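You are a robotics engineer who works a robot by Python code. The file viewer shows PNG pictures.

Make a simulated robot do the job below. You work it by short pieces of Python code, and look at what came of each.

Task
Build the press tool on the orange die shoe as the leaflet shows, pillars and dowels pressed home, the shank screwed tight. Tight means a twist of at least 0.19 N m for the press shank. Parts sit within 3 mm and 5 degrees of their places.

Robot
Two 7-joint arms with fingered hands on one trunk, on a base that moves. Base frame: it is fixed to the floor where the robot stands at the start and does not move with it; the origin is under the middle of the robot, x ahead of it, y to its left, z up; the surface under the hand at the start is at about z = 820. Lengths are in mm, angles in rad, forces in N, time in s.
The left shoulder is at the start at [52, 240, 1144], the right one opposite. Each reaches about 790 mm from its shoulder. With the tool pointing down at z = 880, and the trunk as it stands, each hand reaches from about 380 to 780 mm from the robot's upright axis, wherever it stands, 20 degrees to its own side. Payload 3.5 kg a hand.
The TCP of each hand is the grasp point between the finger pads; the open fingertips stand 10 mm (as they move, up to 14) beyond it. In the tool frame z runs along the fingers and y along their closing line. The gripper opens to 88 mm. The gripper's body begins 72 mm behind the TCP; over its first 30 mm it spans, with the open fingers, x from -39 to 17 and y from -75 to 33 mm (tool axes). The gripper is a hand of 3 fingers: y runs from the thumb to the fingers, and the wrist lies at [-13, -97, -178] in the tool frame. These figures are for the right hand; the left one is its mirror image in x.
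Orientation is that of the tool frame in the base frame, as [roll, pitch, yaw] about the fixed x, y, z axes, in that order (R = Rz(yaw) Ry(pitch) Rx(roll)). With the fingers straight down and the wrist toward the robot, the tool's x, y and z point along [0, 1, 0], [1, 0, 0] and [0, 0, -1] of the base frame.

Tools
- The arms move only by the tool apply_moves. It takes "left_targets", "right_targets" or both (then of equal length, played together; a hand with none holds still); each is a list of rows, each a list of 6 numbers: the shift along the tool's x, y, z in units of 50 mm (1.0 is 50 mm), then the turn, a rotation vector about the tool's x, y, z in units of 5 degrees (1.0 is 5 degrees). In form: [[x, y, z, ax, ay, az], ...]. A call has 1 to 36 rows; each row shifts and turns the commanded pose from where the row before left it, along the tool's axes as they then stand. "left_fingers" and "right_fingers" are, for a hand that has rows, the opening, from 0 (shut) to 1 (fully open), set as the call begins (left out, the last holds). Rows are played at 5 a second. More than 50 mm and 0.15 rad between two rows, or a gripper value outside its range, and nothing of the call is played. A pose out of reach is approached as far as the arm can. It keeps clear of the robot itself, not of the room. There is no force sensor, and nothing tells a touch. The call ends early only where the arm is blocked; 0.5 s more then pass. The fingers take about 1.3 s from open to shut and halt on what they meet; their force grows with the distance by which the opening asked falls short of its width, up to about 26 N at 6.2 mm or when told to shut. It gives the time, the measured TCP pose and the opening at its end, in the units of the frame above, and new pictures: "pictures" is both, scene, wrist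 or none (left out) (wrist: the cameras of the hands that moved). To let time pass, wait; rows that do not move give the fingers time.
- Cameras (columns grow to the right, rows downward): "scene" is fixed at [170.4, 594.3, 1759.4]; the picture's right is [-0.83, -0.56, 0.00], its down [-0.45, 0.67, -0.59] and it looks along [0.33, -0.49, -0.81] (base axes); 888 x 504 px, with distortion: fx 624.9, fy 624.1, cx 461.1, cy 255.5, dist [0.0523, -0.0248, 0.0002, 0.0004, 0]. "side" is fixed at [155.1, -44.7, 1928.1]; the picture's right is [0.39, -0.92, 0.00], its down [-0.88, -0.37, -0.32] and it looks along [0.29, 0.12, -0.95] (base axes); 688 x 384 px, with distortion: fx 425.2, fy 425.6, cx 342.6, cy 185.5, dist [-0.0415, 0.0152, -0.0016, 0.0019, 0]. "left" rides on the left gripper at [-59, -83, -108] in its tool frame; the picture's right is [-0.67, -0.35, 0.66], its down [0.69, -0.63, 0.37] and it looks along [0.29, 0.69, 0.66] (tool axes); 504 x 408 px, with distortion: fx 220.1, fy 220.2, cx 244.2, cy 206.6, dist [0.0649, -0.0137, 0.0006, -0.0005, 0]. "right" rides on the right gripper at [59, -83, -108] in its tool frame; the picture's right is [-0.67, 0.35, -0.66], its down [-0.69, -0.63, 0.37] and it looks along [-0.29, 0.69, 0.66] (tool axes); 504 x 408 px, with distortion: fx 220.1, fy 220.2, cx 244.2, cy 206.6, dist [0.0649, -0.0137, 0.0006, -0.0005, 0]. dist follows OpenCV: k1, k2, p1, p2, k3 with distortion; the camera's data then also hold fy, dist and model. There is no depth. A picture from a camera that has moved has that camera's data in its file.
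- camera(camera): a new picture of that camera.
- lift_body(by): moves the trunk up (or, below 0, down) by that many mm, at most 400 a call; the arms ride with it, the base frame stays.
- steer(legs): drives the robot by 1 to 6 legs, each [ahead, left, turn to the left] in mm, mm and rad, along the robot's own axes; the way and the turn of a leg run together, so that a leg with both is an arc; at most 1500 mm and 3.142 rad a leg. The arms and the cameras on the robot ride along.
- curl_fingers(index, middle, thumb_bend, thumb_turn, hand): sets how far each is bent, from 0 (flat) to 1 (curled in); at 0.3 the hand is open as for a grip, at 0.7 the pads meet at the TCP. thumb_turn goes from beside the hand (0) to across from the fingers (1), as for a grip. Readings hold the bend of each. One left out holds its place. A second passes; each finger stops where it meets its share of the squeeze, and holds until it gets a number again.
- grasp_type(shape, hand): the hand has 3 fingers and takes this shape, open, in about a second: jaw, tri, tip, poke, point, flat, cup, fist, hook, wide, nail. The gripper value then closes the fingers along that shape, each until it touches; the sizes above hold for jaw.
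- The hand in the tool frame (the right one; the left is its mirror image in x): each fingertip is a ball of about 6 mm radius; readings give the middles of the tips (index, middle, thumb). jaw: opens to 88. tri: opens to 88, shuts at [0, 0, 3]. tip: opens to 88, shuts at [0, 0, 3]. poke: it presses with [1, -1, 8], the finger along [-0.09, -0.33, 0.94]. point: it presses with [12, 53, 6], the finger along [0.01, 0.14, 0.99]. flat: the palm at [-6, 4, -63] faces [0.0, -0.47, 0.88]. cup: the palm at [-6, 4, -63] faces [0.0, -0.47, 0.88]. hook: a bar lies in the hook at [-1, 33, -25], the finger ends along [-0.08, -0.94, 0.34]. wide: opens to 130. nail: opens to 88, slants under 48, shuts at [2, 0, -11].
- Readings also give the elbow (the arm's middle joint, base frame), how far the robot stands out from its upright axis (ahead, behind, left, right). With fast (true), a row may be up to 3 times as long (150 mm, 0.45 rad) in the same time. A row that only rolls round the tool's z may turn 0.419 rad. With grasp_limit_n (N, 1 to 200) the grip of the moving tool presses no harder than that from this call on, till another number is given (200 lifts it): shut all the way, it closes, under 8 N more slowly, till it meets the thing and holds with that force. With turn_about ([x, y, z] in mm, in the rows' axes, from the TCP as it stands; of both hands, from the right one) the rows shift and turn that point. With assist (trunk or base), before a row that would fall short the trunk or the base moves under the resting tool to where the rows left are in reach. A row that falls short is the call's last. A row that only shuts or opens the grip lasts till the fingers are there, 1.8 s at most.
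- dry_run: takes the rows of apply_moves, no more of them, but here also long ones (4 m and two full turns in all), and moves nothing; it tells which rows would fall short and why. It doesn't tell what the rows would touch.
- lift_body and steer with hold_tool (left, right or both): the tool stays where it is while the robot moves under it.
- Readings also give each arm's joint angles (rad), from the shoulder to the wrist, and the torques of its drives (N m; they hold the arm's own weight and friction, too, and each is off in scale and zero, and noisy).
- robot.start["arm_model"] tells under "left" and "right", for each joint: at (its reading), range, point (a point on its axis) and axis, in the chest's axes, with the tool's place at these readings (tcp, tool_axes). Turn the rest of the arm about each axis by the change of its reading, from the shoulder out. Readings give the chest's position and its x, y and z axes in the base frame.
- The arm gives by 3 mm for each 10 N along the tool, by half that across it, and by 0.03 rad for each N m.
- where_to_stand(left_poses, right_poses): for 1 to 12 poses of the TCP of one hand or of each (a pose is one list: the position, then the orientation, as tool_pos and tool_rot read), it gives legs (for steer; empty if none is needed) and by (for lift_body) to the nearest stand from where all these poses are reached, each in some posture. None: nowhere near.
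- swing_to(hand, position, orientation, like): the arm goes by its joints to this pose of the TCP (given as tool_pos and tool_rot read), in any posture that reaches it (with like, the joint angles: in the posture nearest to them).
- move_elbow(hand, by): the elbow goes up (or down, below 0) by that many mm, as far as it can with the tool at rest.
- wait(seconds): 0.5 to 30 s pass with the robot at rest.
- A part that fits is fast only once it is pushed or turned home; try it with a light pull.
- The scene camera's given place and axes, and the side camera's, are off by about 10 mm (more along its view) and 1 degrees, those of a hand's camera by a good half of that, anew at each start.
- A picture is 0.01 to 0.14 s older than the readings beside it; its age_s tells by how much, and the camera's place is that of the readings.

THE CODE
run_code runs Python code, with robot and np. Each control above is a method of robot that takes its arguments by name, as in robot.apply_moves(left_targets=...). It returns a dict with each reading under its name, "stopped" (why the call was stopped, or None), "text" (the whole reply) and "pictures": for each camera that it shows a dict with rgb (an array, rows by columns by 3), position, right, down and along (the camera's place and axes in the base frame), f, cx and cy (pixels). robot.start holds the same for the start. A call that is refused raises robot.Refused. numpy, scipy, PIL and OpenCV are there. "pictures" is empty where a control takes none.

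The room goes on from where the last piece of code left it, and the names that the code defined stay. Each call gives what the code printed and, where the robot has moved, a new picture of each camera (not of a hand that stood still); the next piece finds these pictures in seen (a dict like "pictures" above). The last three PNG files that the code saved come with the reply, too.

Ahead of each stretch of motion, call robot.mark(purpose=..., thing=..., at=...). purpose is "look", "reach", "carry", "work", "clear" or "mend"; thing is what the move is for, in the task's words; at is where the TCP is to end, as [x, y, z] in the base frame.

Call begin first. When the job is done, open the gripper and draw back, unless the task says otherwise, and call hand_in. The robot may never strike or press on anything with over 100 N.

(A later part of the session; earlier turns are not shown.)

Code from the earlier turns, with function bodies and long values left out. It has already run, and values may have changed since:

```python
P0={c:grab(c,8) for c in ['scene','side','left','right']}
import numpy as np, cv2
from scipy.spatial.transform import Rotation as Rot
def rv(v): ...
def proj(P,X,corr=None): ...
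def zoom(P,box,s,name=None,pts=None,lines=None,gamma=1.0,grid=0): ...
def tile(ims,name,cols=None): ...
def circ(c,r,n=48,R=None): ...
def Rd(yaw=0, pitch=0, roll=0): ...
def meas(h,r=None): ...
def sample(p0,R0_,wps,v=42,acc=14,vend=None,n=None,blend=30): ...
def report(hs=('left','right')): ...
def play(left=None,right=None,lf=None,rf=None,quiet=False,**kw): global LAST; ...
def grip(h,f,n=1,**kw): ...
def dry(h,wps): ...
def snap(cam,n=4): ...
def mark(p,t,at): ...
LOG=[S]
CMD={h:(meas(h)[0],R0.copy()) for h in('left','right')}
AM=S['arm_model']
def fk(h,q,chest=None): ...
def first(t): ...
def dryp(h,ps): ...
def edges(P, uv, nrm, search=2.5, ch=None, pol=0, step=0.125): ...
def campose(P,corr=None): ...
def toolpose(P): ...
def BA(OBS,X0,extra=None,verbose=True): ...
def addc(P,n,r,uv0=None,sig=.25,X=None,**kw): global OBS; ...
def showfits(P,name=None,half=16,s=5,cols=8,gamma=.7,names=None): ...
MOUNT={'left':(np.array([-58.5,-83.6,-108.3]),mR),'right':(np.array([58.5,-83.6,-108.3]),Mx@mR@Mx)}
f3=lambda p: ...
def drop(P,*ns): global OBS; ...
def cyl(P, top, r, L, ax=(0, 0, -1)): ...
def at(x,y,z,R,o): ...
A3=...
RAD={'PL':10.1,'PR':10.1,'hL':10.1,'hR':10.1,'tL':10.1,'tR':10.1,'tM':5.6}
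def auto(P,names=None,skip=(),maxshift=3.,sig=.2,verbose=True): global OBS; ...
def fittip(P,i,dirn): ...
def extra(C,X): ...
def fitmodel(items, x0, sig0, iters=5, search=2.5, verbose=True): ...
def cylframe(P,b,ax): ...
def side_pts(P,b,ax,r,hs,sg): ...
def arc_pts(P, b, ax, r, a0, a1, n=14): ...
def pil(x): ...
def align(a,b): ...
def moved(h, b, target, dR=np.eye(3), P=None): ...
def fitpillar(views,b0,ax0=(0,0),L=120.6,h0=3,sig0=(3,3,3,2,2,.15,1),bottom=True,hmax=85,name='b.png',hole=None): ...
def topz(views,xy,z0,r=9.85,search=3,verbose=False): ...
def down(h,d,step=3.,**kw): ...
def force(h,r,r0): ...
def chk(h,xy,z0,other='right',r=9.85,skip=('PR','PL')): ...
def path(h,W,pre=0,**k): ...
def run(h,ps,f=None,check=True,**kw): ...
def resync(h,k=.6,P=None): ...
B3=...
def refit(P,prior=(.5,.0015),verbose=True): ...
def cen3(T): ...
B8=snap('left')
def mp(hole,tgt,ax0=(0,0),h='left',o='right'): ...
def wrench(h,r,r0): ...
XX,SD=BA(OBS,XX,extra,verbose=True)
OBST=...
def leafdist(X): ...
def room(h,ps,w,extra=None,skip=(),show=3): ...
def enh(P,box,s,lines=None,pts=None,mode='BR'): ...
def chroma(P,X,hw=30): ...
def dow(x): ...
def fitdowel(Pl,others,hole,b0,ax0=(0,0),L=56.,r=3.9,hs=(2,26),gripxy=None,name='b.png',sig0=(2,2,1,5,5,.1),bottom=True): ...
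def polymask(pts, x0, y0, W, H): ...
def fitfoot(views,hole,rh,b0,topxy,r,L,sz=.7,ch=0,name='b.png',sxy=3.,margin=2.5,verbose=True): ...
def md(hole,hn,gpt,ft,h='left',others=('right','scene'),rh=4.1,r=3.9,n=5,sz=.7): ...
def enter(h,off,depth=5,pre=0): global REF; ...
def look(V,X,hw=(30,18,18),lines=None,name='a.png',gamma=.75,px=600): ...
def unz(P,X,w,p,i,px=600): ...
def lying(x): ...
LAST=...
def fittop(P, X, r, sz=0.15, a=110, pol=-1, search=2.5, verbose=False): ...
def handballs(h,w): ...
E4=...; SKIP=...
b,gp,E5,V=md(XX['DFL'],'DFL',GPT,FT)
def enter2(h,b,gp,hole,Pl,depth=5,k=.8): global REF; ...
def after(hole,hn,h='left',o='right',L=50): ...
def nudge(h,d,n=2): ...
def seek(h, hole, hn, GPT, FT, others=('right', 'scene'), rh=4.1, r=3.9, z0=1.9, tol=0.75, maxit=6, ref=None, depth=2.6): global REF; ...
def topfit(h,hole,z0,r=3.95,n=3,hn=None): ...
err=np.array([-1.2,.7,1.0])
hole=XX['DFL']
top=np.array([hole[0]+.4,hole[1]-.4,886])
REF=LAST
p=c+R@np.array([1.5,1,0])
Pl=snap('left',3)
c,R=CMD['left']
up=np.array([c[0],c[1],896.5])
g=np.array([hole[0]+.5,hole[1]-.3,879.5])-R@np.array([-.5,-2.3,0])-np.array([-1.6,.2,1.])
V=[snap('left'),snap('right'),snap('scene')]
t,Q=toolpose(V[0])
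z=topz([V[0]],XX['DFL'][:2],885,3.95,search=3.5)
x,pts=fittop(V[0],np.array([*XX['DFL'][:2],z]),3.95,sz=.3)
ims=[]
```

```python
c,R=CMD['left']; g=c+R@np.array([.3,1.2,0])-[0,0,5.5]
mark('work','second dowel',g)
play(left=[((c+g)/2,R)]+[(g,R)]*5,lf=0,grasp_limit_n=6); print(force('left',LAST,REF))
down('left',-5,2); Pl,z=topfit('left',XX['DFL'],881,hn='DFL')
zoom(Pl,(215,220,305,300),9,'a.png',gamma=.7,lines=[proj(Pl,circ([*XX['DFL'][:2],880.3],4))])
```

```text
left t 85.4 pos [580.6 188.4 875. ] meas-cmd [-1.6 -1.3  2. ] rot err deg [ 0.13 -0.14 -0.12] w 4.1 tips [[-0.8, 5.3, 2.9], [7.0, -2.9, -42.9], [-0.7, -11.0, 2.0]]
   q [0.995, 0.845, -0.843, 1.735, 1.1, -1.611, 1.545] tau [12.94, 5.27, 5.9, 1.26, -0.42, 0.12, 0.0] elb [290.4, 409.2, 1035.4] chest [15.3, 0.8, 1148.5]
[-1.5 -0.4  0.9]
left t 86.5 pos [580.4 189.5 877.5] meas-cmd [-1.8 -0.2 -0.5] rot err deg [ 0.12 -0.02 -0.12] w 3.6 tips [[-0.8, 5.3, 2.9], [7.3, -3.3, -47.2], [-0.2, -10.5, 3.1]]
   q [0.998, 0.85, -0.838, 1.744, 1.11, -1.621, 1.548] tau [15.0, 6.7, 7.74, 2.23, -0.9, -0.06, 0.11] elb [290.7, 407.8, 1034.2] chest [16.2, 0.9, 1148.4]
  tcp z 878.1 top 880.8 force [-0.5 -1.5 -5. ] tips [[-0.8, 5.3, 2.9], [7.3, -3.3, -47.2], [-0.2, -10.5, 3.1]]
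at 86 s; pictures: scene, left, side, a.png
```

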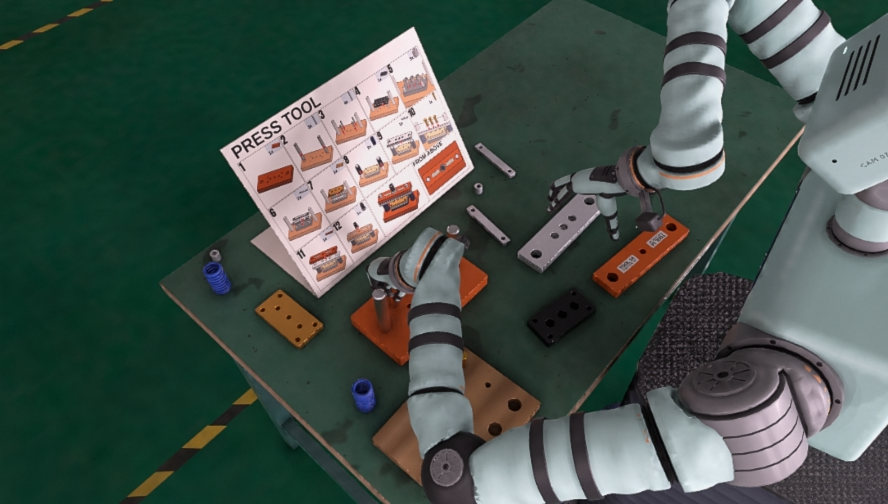

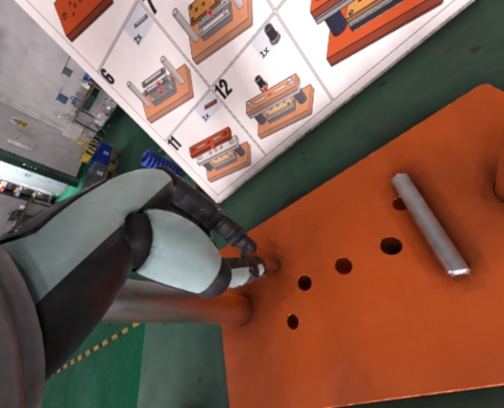

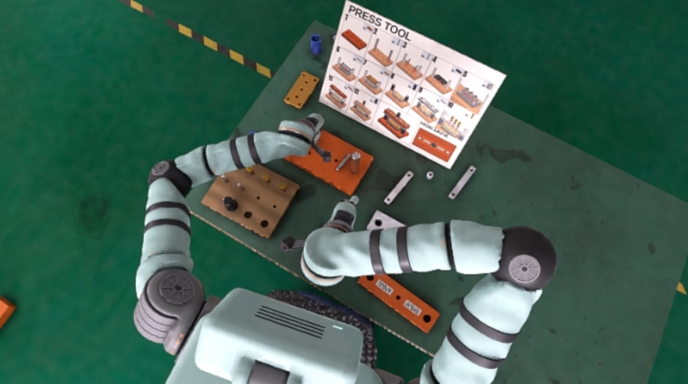

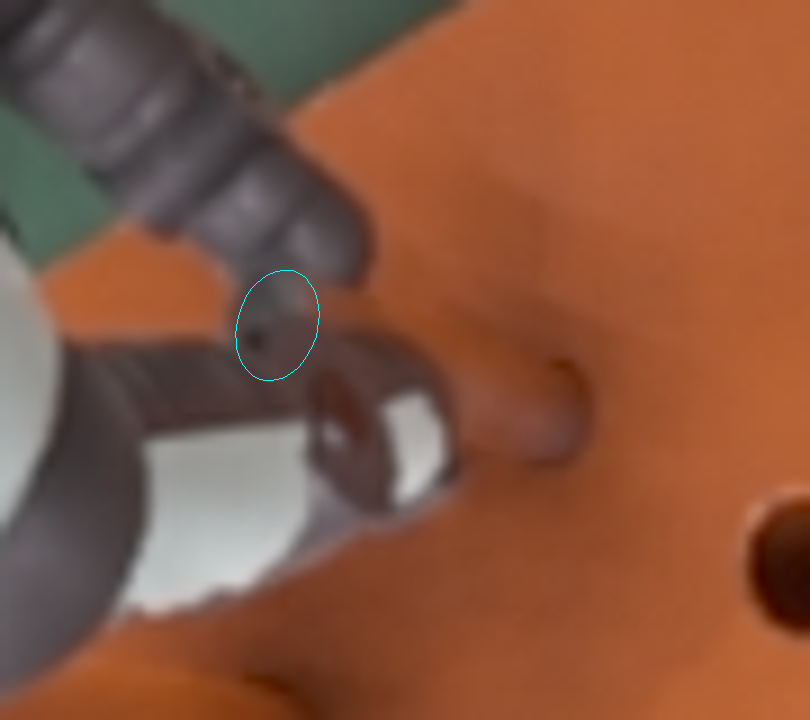

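```python
CMD['left']=(CMD['left'][0]+[-1.8,.2,1.2],CMD['left'][1])
OBST['DFL']=(*XX['DFL'][:2],881,4)
c,C=CMD['left']; hov=np.array([XX['d3'][0],XX['d3'][1],915.])
ps=path('left',[(c+[0,0,22],C,12),(np.array([505,185,925]),Rd(-5),40),(hov,Rd(-25))],pre=1)
room('left',ps,20,skip=['DFL'])
mark('clear','second dowel',hov); r=run('left',ps,f=.25)
Es=snap('scene',8); El=snap('left',6); auto(El,skip=SKIP+['DFL']); refit(El)
it=[]
for P in(E4,E5,Pl):
    for sg in(1,-1): it.append((P,lambda P,x,sg=sg:side_pts(P,*lying(x)[:2],3.9,np.arange(4,52,3.),sg),dict(minst=4,ch=(-.3,.3,1),pol=-1,search=2.5,sig=.6)))
x,E=fitmodel(it,[523.4,106.9,-16.7,3.9,3.95],[.4,2,3,.01,.05])
LY=x; n0,axl,_=lying(x); print(n0,axl)
tile([zoom(P,(370,150,500,300),6,lines=cyl(P,n0,3.9,56,axl),gamma=.7) for P in(E4,Pl)],'a.png')
yaw=x[2]+90
for al in(30,38,45):
    Rp=Rd(yaw,0,-al); pin=n0+axl*9; g=pin+[0,0,1.8]-Rp@np.array([0,-2,2.8])
    B=handballs('left',15); B[:,0]*=-1; Xb=g+B[:,:3]@Rp.T; low=Xb[:,2]-B[:,3]
    print(al,g.round(1),'camera',(g+Rp@MOUNT['right'][0]).round(0),'low',np.sort(low)[:6].round(1))
    Rq=Rd(10,0,90-al); e=XX['DNL']+[0,0,50]
    print(first(dry('right',[((430,40,960),Rd(yaw*.6,0,-al*.6)),(g+[0,0,30],Rp),(g,Rp),(g+[0,0,60],Rp),((535,160,905),Rd(40,0,5)),(e,Rq),(e-[0,0,15],Rq)])))
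```

```text
room [('pilL', 13.3), ('d3', 25.8), ('sh', 29.6)]
left t 90.2 pos [378.4 317.9 914.9] meas-cmd [-0.5 -2.2 -0.1] rot err deg [ 0.1  -0.34 -0.14] w 21.8 tips [[0.2, 17.1, 2.9], [7.0, -3.1, -40.0], [-0.7, -18.7, 2.6]]
   q [0.202, 1.892, -0.431, 2.374, 1.23, -0.593, 0.84] tau [5.86, 8.14, 4.8, -0.49, 0.06, 0.28, 0.01] elb [96.3, 524.9, 1227.7] chest [15.0, 1.2, 1148.8]
left 127 ['DNL', 'SL', 'SM', 'SR', 'kFL']
refit left 127 5 [ 0.16 -0.33  0.07] [0.05 0.03 0.01] rms px 0.06
fit [523.4  106.67 -16.14   3.9    3.95] sd [0.4  0.14 0.14 0.01 0.05]
    left 16 / 16 med -0.37 mad 0.37
    left 16 / 16 med 0.04 mad 0.09
    left 16 / 16 med 0.32 mad 0.32
    left 16 / 16 med -0.45 mad 0.46
    left 16 / 16 med -0.40 mad 0.40
    left 16 / 16 med -0.12 mad 0.22
[523.39732867 106.66933481 848.42141988] [ 0.96059801 -0.27794149  0.        ]
30 [531.3 106.5 852.6] camera [407.  55. 917.] low [843.9 844.  848.9 851.3 853.7 858.6]
every row is in reach
38 [530.9 106.6 852.4] camera [399.  58. 902.] low [843.9 844.1 848.3 850.5 852.5 856.7]
right hand would fall short: row 3 (row 3: joint 5 at its end (1 is at the shoulder); short by 11.0 mm and 0.0 rad; another posture of the arm reaches the last pose; with assist the robot looks for a place from which the rows are 
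45 [530.7 106.6 852.2] camera [394.  59. 887.] low [843.8 844.1 847.6 849.7 851.2 854.7]
right hand would fall short: row 2, 3, 4 (row 2: joint 5 at its end (1 is at the shoulder); short by 28.0 mm and 0.122 rad; another posture of the arm reaches the last pose; with assist the robot looks for a place from which the r
at 90 s; pictures: scene, left, side, a.png
```

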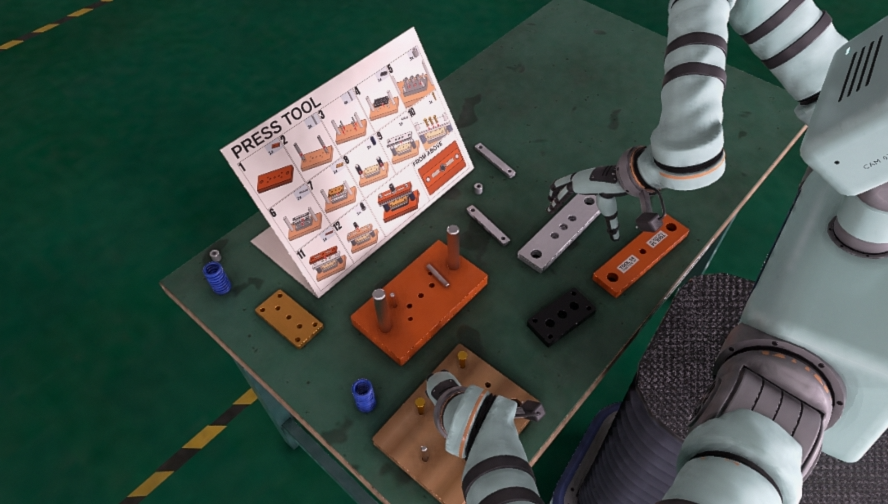

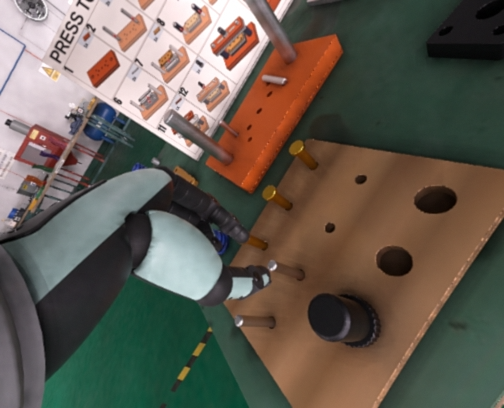

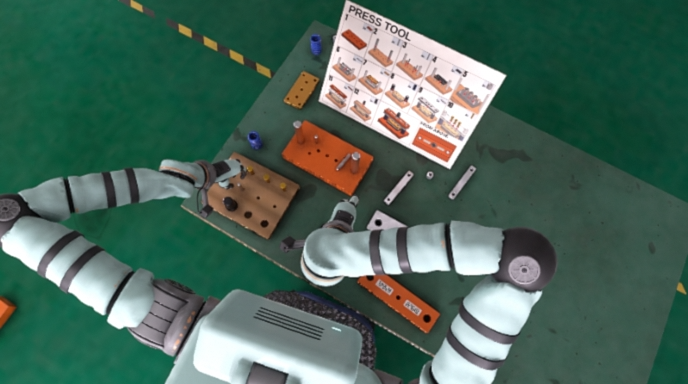

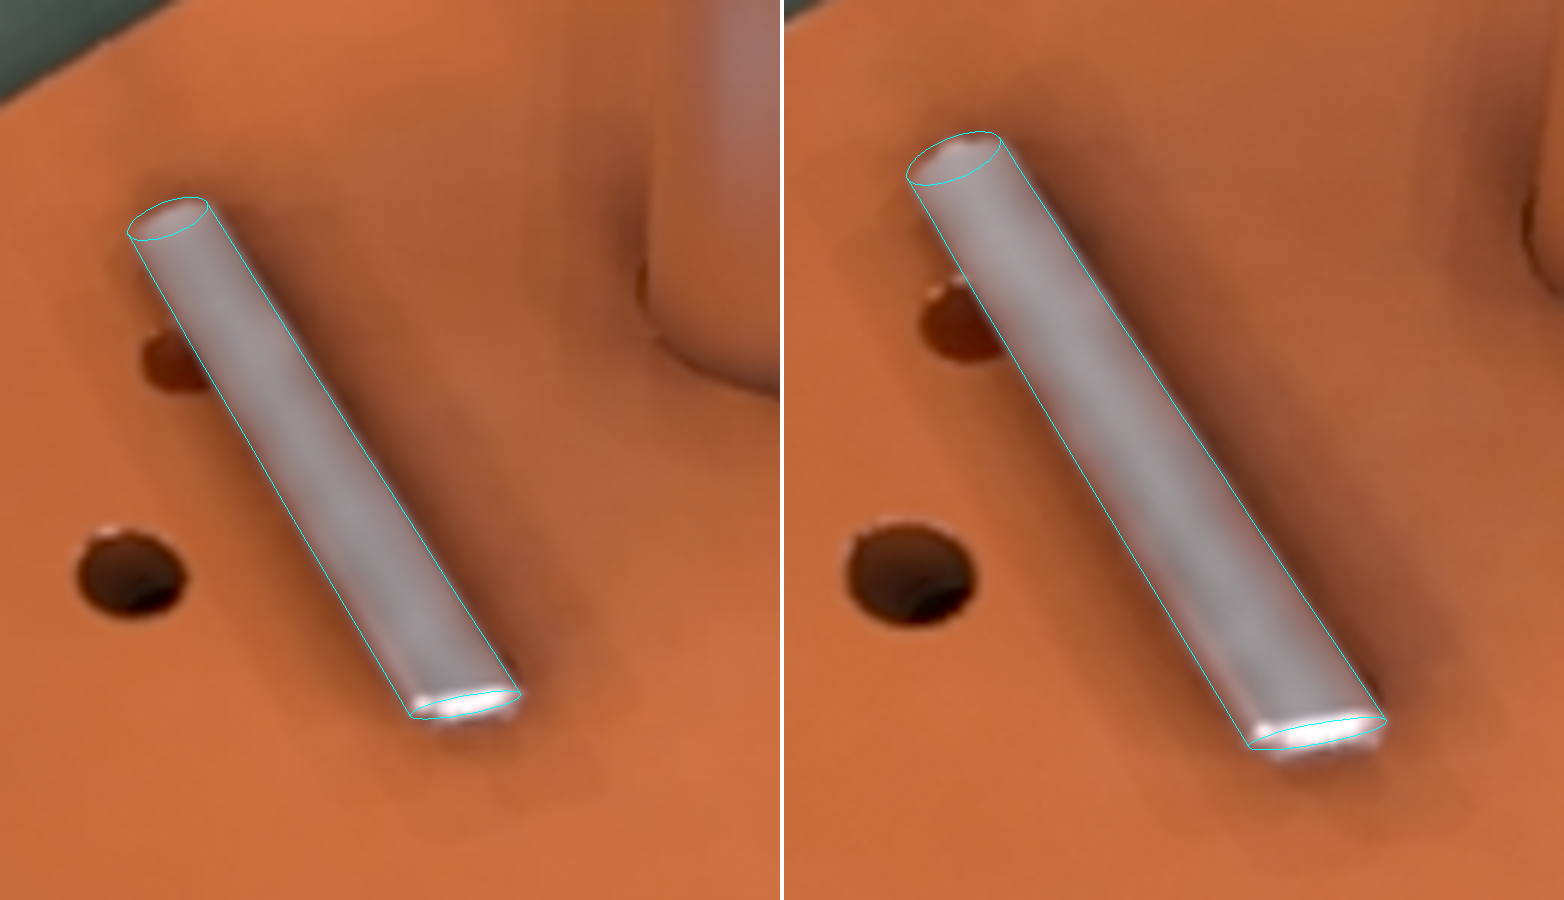

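```python
n0=n0-axl*1.1; pin=n0+axl*9.5
mark('mend','fallen dowel',pin)
LAST=robot.grasp_type(shape='tip',hand='right'); LOG.append(LAST); report(['right'])
Er=snap('right'); auto(Er,skip=SKIP+['DFL'],verbose=False); refit(Er); print(toolpose(Er)[0]-CMD['right'][0])
OBST['d3']=(*XX['d3'][:2],881,4)
al=32; Rp=Rd(yaw,0,-al)@rv([np.radians(-2),0,0]); PT=np.array([-.3,-2.2,2.8]); g=pin+[0,0,1.8]-Rp@PT
print('tip heights',[(g+Rp@np.array(v))[2].round(1) for v in([0,5,3.3],[0,-10.4,2.1],[0,14,2.8],[0,-15,2.7])])
W1=[(np.array([430,55,985]),Rd(yaw*.55,0,-al*.55),60),(g+[-12,0,35],Rp,20),(g+[0,0,9],Rp)]
ps1=path('right',W1); room('right',ps1+[(g,Rp)],20); print(len(ps1),dryp('right',ps1+[(g,Rp)]))
dax=Rp.T@axl; FTp=PT+dax*45; DW=np.array([[*(PT+dax*s),4] for s in range(10,48,6)])
for yq in(0,-10,-20,-30):
    Rq=align(Rd(yq,0,90-al)@dax,[0,0,-1])@Rd(yq,0,90-al); e=XX['DNL']+[0,0,6]-Rq@FTp
    W2=[(g+[-5,3,45],Rp,25),(np.array([505,160,925]),Rd(30,0,8),40),(e+[-8,0,14],Rq,10),(e,Rq)]
    ps2=sample(g,Rp,W2); room('right',ps1+[(g,Rp)]+ps2+[(e-[0,0,20],Rq)],4,show=3); sv=CMD['right']; CMD['right']=(g,Rp); room('right',ps2,4,DW); CMD['right']=sv
    print(yq,len(ps2),first(dry('right',[(w[0],w[1]) for w in W1]+[(g,Rp)]+[(w[0],w[1]) for w in W2]+[(e-[0,0,20],Rq)])))
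```

```text
right t 91.1 pos [ 341.1   21.4 1062. ] meas-cmd [-1.3 -1.7  0.3] rot err deg [-0.11  0.03 -0.05] w 83.2 tips [[-0.5, 49.1, 1.3], [-7.6, -2.3, -36.3], [0.2, -50.1, 0.9]]
   q [2.213, 0.651, -1.45, 2.264, -2.299, 1.836, -1.613] tau [10.13, 2.97, 4.92, -1.42, -0.38, -0.08, 0.06] elb [328.8, -252.3, 1331.2] chest [15.0, 1.3, 1148.8]
refit right 128 18 [-0.19 -0.29  0.48] [ 0.02 -0.   -0.04] rms px 0.08
[-0.14247174 -0.61176481  0.00089889]
tip heights [np.float64(849.9), np.float64(850.4), np.float64(850.5), np.float64(849.8)]
room [('pilR', 12.8), ('DFL', 58.8), ('pilL', 77.1)]
15 every row is in reach
room [('DFL', 7.5), ('pilR', 8.0), ('pilL', 23.3)]
room [('pilR', 8.0), ('DFL', 20.3), ('pilL', 23.3)]
0 21 right hand would fall short: row 7, 8, 9 (row 7: joint 5 at its end (1 is at the shoulder); short by 9.0 mm and 0.209 rad; another posture of the arm reaches the last pose; with assist the robot looks for a place from which the ro
room [('DFL', 10.9), ('pilR', 16.6), ('pilL', 25.0)]
room [('pilR', 17.1), ('DFL', 21.1), ('pilL', 25.0)]
-10 21 right hand would fall short: row 7, 8, 9 (row 7: joint 5 at its end (1 is at the shoulder); short by 16.0 mm and 0.401 rad; another posture of the arm reaches the last pose; with assist the robot looks for a place from which the r
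room [('DFL', 14.3), ('pilR', 16.6), ('pilL', 26.7)]
room [('pilR', 17.1), ('DFL', 22.1), ('pilL', 26.7)]
-20 22 right hand would fall short: row 7, 8, 9 (row 7: joint 5 at its end (1 is at the shoulder); short by 18.0 mm and 0.506 rad; another posture of the arm reaches the last pose; with assist the robot looks for a place from which the r
room [('pilR', 16.6), ('DFL', 17.2), ('pilL', 28.5)]
room [('pilR', 17.1), ('DFL', 22.6), ('pilL', 28.5)]
-30 23 right hand would fall short: row 7, 8, 9 (row 7: the arm would meet the robot's body; short by 17.0 mm and 0.489 rad; another posture of the arm reaches the last pose; with assist the robot looks for a place from which the rows ar
at 91 s; pictures: scene, right, side
```

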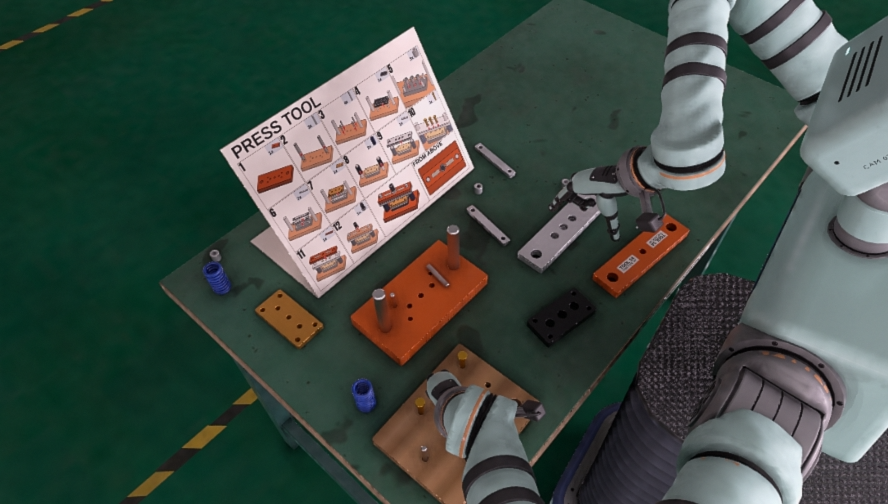

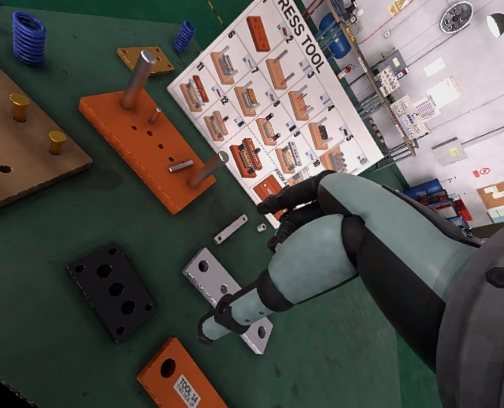

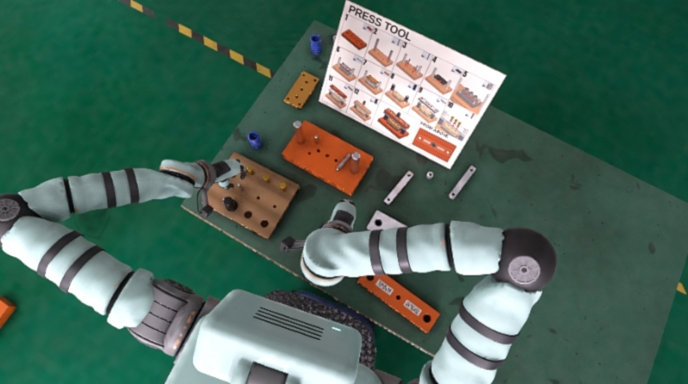

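```python
def follow(h,ps,q0,chest=None):
    q=np.array(q0); out=[]; rg=np.array(AM[h]['range'])
    for p,R in ps:
        for it in range(6):
            a,A,pts,axs=fk(h,q,chest); e=np.r_[p-a,Rot.from_matrix(R@A.T).as_rotvec()*200]
            J=np.c_[np.cross(axs,a-pts),axs*200].T; q=q+J.T@np.linalg.solve(J@J.T+25*np.eye(6),e)
        out.append(q.copy())
    return np.array(out)
qp=follow('right',ps1+[(g,Rp)],LAST['right_joint angles']); print(qp[::3].round(2),qp[-1].round(2))
import io,contextlib
def quiet(f,*a,**k):
    with contextlib.redirect_stdout(io.StringIO()): return f(*a,**k)
sv=CMD['right']
for hn in('DNL','DNR','DFR'):
    for yq in range(-40,130,15):
        Rq=align(Rd(yq,0,90-al)@dax,[0,0,-1])@Rd(yq,0,90-al); e=XX[hn]+[0,0,6]-Rq@FTp
        CMD['right']=(e,Rq); rm=quiet(room,'right',[(e-[0,0,18],Rq)],10); CMD['right']=sv
        if rm<2: continue
        ps2=sample(g,Rp,[(g+[-5,3,45],Rp,25),(e+[-8,0,24],Rq,10),(e,Rq)]); q=follow('right',ps2,qp[-1])
        print(hn,yq,'room %.0f'%rm,q[-1].round(2),'min j5 %.2f'%q[:,4].min())
```

```text
[[ 2.2   0.64 -1.47  2.25 -2.32  1.82 -1.63]
 [ 2.16  0.61 -1.57  2.17 -2.41  1.64 -1.86]
 [ 2.09  0.56 -1.68  2.05 -2.48  1.41 -2.14]
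 [ 1.98  0.48 -1.78  1.88 -2.63  1.13 -2.33]
 [ 1.84  0.39 -1.85  1.64 -2.74  0.8  -2.5 ]
 [ 1.75  0.34 -1.86  1.52 -2.79  0.73 -2.5 ]] [ 1.75  0.34 -1.86  1.52 -2.79  0.73 -2.5 ]
DNL -40 room 17 [ 1.19 -0.02 -1.22  1.3  -3.81  1.63 -0.97] min j5 -3.81
DNL -25 room 14 [ 1.09  0.08 -1.13  1.4  -3.65  1.28 -1.07] min j5 -3.65
DNL -10 room 10 [ 1.05  0.16 -1.03  1.41 -3.34  0.92 -1.27] min j5 -3.34
DNR 95 room 5 [-6.27 -3.93 -7.2  -5.29 12.21 -1.51  5.21] min j5 -2.77
DNR 110 room 7 [ 31.65  -6.65  43.12 -33.94  23.93 -23.56   9.82] min j5 -15.78
DNR 125 room 10 [ -4.78 -12.99  17.47 -63.41 -72.2  -21.43  74.79] min j5 -75.27
DFR 50 room 8 [ 1.4   0.32 -1.29  0.7  -0.8   1.15 -3.89] min j5 -2.77
DFR 65 room 15 [ 1.73 -0.75 -1.54 -1.58 -1.07  2.78 -5.16] min j5 -2.77
at 91 s; pictures: none, as the robot has not moved
```

```python
import inspect
from PIL import Image
for c in ['scene','side','left','right']:
    P=snap(c,3)
    globals()['S_'+c]=P
    print(c,P['rgb'].shape, np.round(P['position'],1))
Image.fromarray(np.clip(S_scene['rgb'],0,255).astype(np.uint8)).resize((1776,1008),Image.LANCZOS).save('a.png')
Image.fromarray(np.clip(S_side['rgb'],0,255).astype(np.uint8)).resize((1376,768),Image.LANCZOS).save('b.png')
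im=np.hstack([np.clip(S_left['rgb'],0,255).astype(np.uint8),np.clip(S_right['rgb'],0,255).astype(np.uint8)])
Image.fromarray(im).resize((1814,734),Image.LANCZOS).save('c.png')
report()
print(LAST.keys())
```

```text
scene (504, 888, 3) [ 170.4  594.3 1759.4]
side (384, 688, 3) [ 155.1  -44.7 1928.1]
left (408, 504, 3) [ 275.7  300.2 1021.4]
right (408, 504, 3) [ 259.    81.6 1170.5]
left t 91.1 pos [378.  317.6 915.2] meas-cmd [-0.9 -2.5  0.2] rot err deg [ 0.02 -0.23  0.09] w 21.8 tips [[0.2, 17.1, 2.9], [7.0, -3.1, -40.0], [-0.7, -18.7, 2.6]]
   q [0.204, 1.892, -0.431, 2.377, 1.232, -0.597, 0.843] tau [5.39, 8.23, 4.87, -0.14, 0.01, 0.3, 0.05] elb [94.5, 528.2, 1232.4] chest [15.0, 1.3, 1148.8]
right t 91.1 pos [ 341.1   21.4 1062. ] meas-cmd [-1.3 -1.7  0.3] rot err deg [-0.11  0.03 -0.05] w 83.2 tips [[-0.5, 49.1, 1.3], [-7.6, -2.3, -36.3], [0.2, -50.1, 0.9]]
   q [2.213, 0.651, -1.45, 2.264, -2.299, 1.836, -1.613] tau [10.13, 2.97, 4.92, -1.42, -0.38, -0.08, 0.06] elb [328.8, -252.3, 1331.2] chest [15.0, 1.3, 1148.8]
dict_keys(['stopped', 'text', 't', 'left_tool_pos', 'left_tool_rot', 'left_gripper_width', 'left_shape', 'left_bend', 'left_fingertips', 'left_joint angles', 'left_joint torques', 'left_elbow', 'right_tool_pos', 'right_tool_rot', 'right_gripper_width', 'right_shape', 'right_bend', 'right_fingertips', 'right_joint angles', 'right_joint torques', 'right_elbow', 'trunk travel left (down, up)', 'robot x, y, heading', 'stands out', 'chest position', 'chest axes', 'pictures'])
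at 91 s; pictures: a.png, b.png, c.png
```

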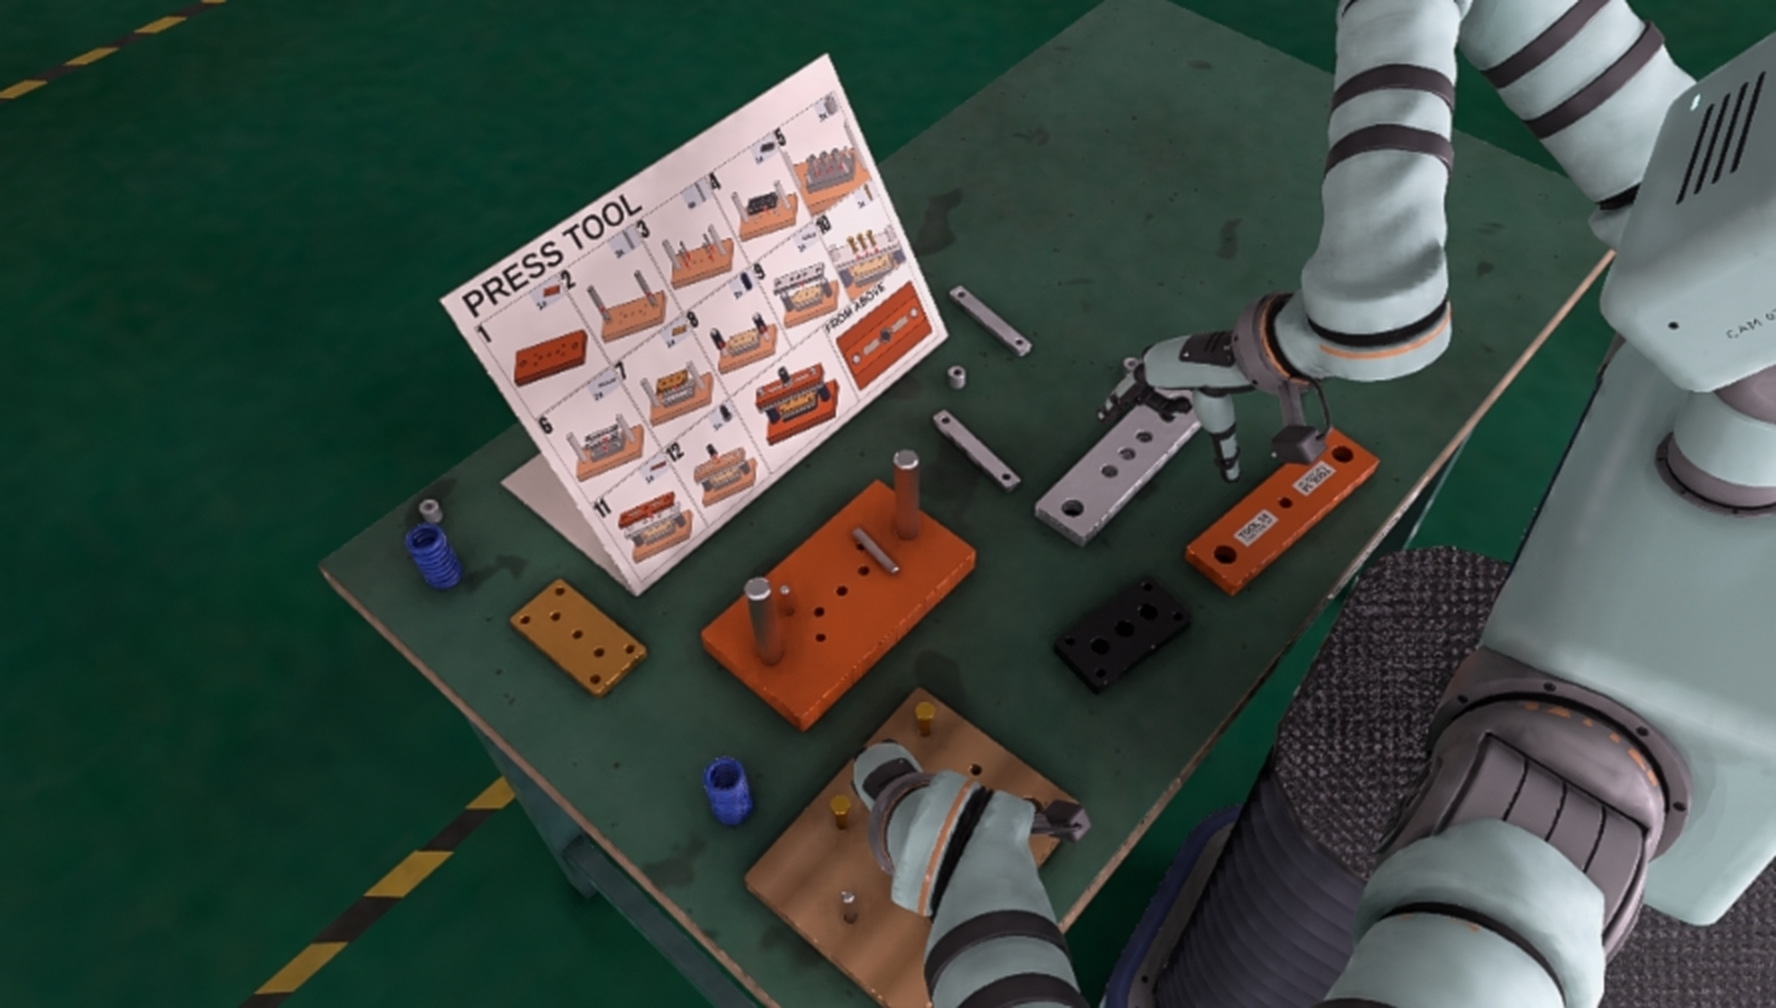

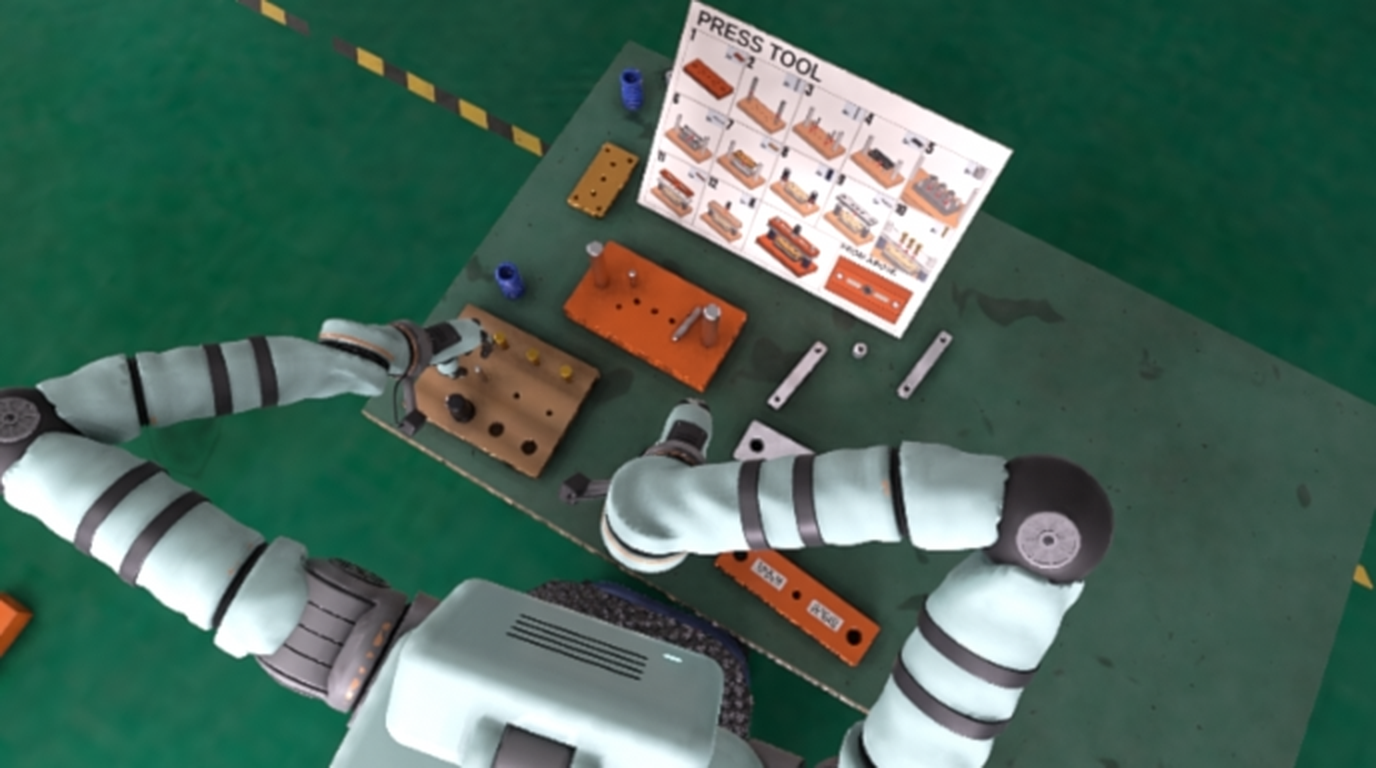

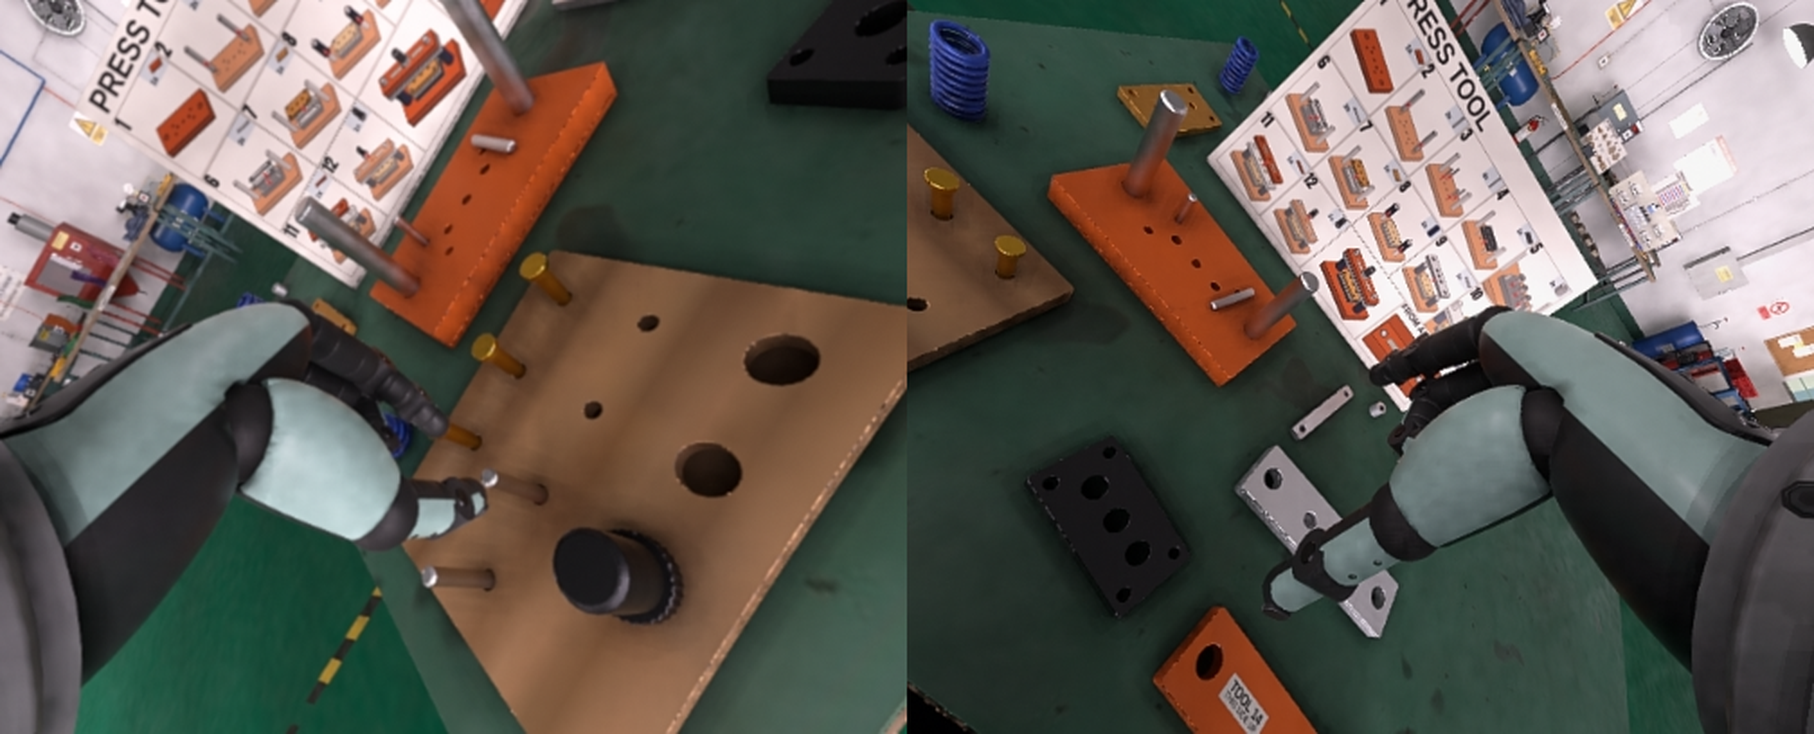

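```python
from scipy.spatial.transform import Rotation as Rot
print(n0,axl,pin,yaw)
axl3=np.array([axl[0],axl[1],0.]); perp=np.cross(axl3,[0,0,1.])
def Rz(a): return Rot.from_euler('z',a,degrees=True).as_matrix()
def pickR(h,al):
    R0=Rd(yaw if h=='right' else yaw-180)
    return Rot.from_rotvec(perp*np.radians(al)).as_matrix()@R0
for h in ['left','right']:
    R=pickR(h,32); print(h,'tool z',R[:,2].round(2),'y',R[:,1].round(2))
Rup=Rot.from_rotvec(-perp*np.pi/2).as_matrix(); print('far end ->',Rup@axl3)
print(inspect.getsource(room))
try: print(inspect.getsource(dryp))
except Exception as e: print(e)
q0=LAST['left_joint angles']
PT=np.array([-.7,-2.5,2.8])
for al in [20,30,38]:
    Rp=pickR('left',al); g=pin+[0,0,1.8]-Rp@PT
    W=[(np.array([470,190,960.]),Rz(30)@pickR('left',al*.6)),(g-Rp[:,2]*45+[0,0,10],Rp),(g,Rp)]
    ps=path('left',W); Q=follow('left',ps,q0); print(al,'q pick',Q[-1].round(2),first(dryp('left',ps))); room('left',ps,22)
```

```text
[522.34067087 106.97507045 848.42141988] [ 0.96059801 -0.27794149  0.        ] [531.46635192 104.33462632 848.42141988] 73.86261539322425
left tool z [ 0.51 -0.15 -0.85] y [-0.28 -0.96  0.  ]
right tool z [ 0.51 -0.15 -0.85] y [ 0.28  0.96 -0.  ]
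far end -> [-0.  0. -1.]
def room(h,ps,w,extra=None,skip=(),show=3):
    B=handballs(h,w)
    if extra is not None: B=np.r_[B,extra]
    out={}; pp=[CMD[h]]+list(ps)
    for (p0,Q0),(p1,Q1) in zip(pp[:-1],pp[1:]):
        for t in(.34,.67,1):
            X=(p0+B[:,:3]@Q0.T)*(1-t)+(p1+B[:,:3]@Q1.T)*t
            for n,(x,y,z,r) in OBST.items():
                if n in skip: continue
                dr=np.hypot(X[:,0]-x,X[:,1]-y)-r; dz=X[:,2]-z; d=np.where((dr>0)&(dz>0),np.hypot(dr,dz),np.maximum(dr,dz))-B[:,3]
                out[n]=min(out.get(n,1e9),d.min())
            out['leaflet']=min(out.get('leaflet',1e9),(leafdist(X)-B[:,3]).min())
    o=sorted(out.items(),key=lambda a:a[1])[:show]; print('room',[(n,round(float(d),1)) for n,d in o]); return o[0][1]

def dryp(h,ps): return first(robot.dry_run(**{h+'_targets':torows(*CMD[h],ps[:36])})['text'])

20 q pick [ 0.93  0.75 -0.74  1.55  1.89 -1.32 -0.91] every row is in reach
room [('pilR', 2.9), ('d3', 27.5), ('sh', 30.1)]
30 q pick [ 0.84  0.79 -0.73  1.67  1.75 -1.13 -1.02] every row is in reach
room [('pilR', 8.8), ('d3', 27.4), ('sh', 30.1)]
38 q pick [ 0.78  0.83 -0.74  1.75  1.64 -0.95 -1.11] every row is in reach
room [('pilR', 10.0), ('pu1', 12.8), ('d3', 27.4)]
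at 91 s; pictures: scene, side
```

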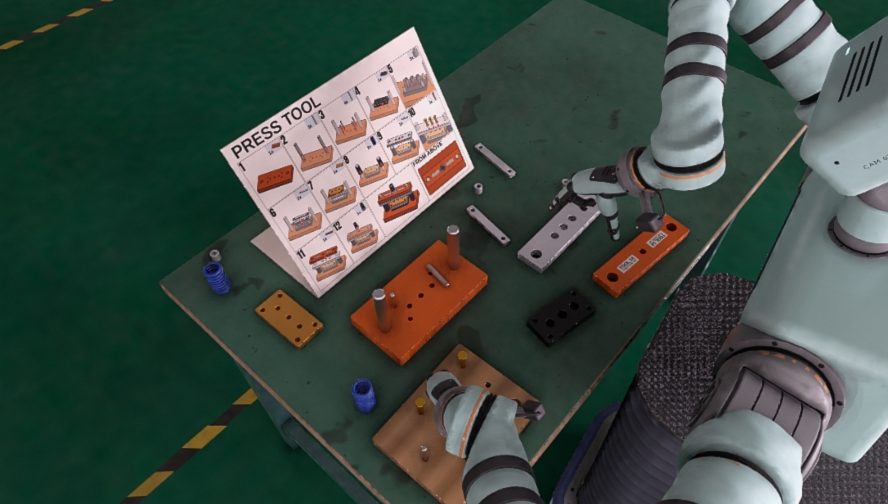

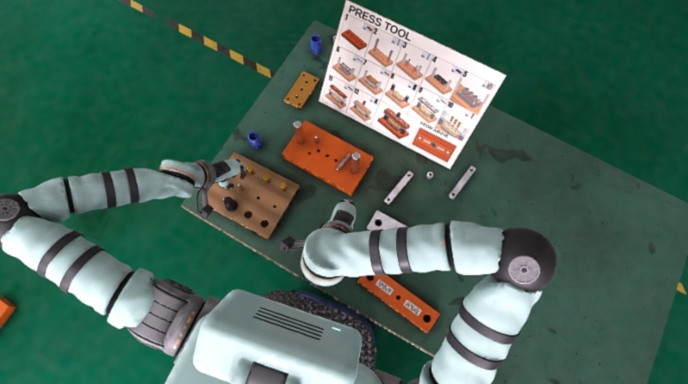

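```python
import io,contextlib
def qroom(h,ps,w,c0=None,**k):
    sv=CMD[h]
    if c0 is not None: CMD[h]=c0
    s=io.StringIO()
    with contextlib.redirect_stdout(s): v=room(h,ps,w,**k)
    CMD[h]=sv; return v,s.getvalue().strip()
al=38; Rp=pickR('left',al); g=pin+[0,0,1.8]-Rp@PT
W=[(np.array([470,190,960.]),Rz(30)@pickR('left',al*.6)),(g-Rp[:,2]*45+[0,0,10],Rp),(g,Rp)]
qp=follow('left',path('left',W),q0)[-1]
foot_t=Rp.T@(n0+56*axl3-g); print('foot in tool',foot_t.round(1))
for hn in ['DNL','DNR','DFR']:
    for psi in [40,60,80,100,120,140,160]:
        Ri=Rz(psi)@Rup@Rp; pi_=XX[hn]+[0,0,-12]-Ri@foot_t
        ps=sample(g,Rp,[(g+[-15,10,70],Rp),(pi_+[0,0,70],Ri),(pi_,Ri)])
        Q=follow('left',ps,qp); v,s=qroom('left',ps[-2:],10,c0=ps[-3])
        print(hn,psi,'z az %.0f'%np.degrees(np.arctan2(Ri[1,2],Ri[0,2])),Q[-1].round(2),'j5 %.2f..%.2f j6 %.2f..%.2f'%(Q[:,4].min(),Q[:,4].max(),Q[:,5].min(),Q[:,5].max()),s)
```

```text
foot in tool [34.8 -2.5 32.8]
DNL 40 z az -156 [ 1.36  0.28 -1.47 -0.29  3.71 -2.6  -0.03] j5 1.64..3.71 j6 -2.63..-0.96 room [('pilL', -15.1), ('DFL', 0.1), ('spA', 88.9)]
DNL 60 z az -136 [ 1.07  0.82 -0.93  0.87  2.83 -1.59 -0.08] j5 1.64..2.85 j6 -1.59..-0.96 room [('pilL', -7.6), ('DFL', 4.7), ('spA', 57.1)]
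DNL 80 z az -116 [ 0.85  0.99 -0.79  1.3   2.54 -1.06  0.06] j5 1.64..2.55 j6 -1.08..-0.96 room [('pilL', -10.3), ('DFL', 4.9), ('spA', 39.9)]
DNL 100 z az -96 [ 0.69  1.11 -0.75  1.62  2.05 -0.57  0.44] j5 1.64..2.05 j6 -1.02..-0.57 room [('pilL', -14.2), ('DFL', 10.6), ('spA', 41.7)]
DNL 120 z az -76 [ 0.41  0.92 -0.41  1.87  1.08 -0.71  1.38] j5 1.08..1.74 j6 -1.02..-0.63 room [('pilL', -15.9), ('DFL', 16.7), ('pu3', 47.9)]
DNL 140 z az -56 [ 0.25  0.38 -0.08  2.03  0.64 -1.19  1.58] j5 0.64..1.71 j6 -1.44..-0.67 room [('pilL', -8.8), ('DFL', 21.1), ('pu2', 45.5)]
DNL 160 z az -36 [ 0.23 -0.23  0.11  2.08  0.11 -1.25  1.43] j5 0.11..1.71 j6 -1.51..-0.67 room [('pilL', 4.6), ('DFL', 25.8), ('pu1', 42.3)]
DNR 40 z az -156 [ 1.28  0.5  -1.06  0.51  2.96 -1.93 -0.1 ] j5 1.64..2.98 j6 -1.93..-0.96 room [('pilL', 3.2), ('pilR', 9.6), ('DFL', 28.2)]
DNR 60 z az -136 [ 1.05  0.76 -0.93  1.1   2.63 -1.33  0.01] j5 1.64..2.66 j6 -1.33..-0.96 room [('pilL', -28.5), ('pilR', 17.7), ('DFL', 28.9)]
DNR 80 z az -116 [ 0.87  0.9  -0.84  1.47  2.25 -0.85  0.26] j5 1.64..2.26 j6 -1.04..-0.85 room [('pilL', -6.8), ('pilR', 22.2), ('DFL', 30.0)]
DNR 100 z az -96 [ 0.72  0.95 -0.77  1.76  1.47 -0.57  0.99] j5 1.47..1.78 j6 -1.02..-0.57 room [('pilL', 19.9), ('pilR', 26.9), ('DFL', 28.2)]
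DNR 120 z az -76 [ 0.42  0.6  -0.38  1.95  0.84 -1.    1.53] j5 0.84..1.71 j6 -1.19..-0.75 room [('pilR', 31.4), ('pilL', 31.8), ('DFL', 35.2)]
DNR 140 z az -56 [ 0.26  0.1  -0.19  2.06  0.38 -1.28  1.6 ] j5 0.38..1.70 j6 -1.57..-0.75 room [('pilR', 28.5), ('DFL', 46.6), ('pilL', 51.7)]
DNR 160 z az -36 [ 0.15 -0.49 -0.05  2.04 -0.23 -1.12  1.42] j5 -0.23..1.70 j6 -1.33..-0.73 room [('pilR', 25.4), ('DFL', 54.8), ('pu1', 64.3)]
DFR 40 z az -156 [ 1.38  0.31 -2.01  0.04  3.96 -2.12 -0.13] j5 1.64..3.96 j6 -2.42..-0.96 room [('pilR', 24.5), ('DFL', 32.8), ('pilL', 34.8)]
DFR 60 z az -136 [ 1.16  0.62 -0.92  0.77  2.7  -1.48 -0.04] j5 1.64..2.71 j6 -1.48..-0.96 room [('pilL', -4.3), ('DFL', 24.8), ('pilR', 29.3)]
DFR 80 z az -116 [ 0.96  0.8  -0.84  1.26  2.32 -0.94  0.2 ] j5 1.64..2.32 j6 -1.05..-0.94 room [('pilL', -28.4), ('DFL', 25.4), ('pilR', 29.7)]
DFR 100 z az -96 [ 0.82  0.89 -0.82  1.59  1.61 -0.57  0.85] j5 1.60..1.81 j6 -1.02..-0.57 room [('pilL', 0.7), ('pilR', 26.7), ('DFL', 29.5)]
DFR 120 z az -76 [ 0.53  0.58 -0.41  1.81  0.86 -0.95  1.5 ] j5 0.86..1.72 j6 -1.13..-0.75 room [('pilL', 23.1), ('pilR', 23.6), ('DFL', 24.3)]
DFR 140 z az -56 [ 0.37  0.09 -0.17  1.92  0.38 -1.24  1.59] j5 0.38..1.71 j6 -1.51..-0.74 room [('pilR', 20.8), ('DFL', 27.8), ('pilL', 34.7)]
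DFR 160 z az -36 [ 0.31 -0.48  0.04  1.9  -0.25 -1.1   1.45] j5 -0.25..1.70 j6 -1.31..-0.73 room [('pilR', 13.7), ('DFL', 39.2), ('pilL', 55.6)]
at 91 s; pictures: none, as the robot has not moved
```

```python
Pl=snap('left',5); auto(Pl,skip=SKIP+['DFL']); refit(Pl)
t,Q=toolpose(Pl); print('tool',t.round(2),'CMD',CMD['left'][0].round(2),'meas',meas('left')[0])
print('d3 in tool',(Q.T@(XX['d3']-t)).round(2))
ft=t+Q@foot_t
zoom(Pl,(190,190,350,340),7,name='a.png',lines=cyl(Pl,XX['d3'],3.9,45.5)+cyl(Pl,XX['d4'],3.9,45.5)+cyl(Pl,t+Q@PT,3.9,46.5,Q@(foot_t-PT)),gamma=.8)
print(LAST['left_fingertips'])
```

```text
left 133 ['DNL', 'SL', 'SM', 'SR', 'kFL']
refit left 133 5 [ 0.28 -0.31  0.08] [0.05 0.04 0.02] rms px 0.09
tool [377.39 317.05 914.27] CMD [378.88 320.08 915.  ] meas [378.  317.6 915.2]
d3 in tool [ 3.32 -0.09 33.5 ]
[[0.2, 17.1, 2.9], [7.0, -3.1, -40.0], [-0.7, -18.7, 2.6]]
at 91 s; pictures: a.png
```

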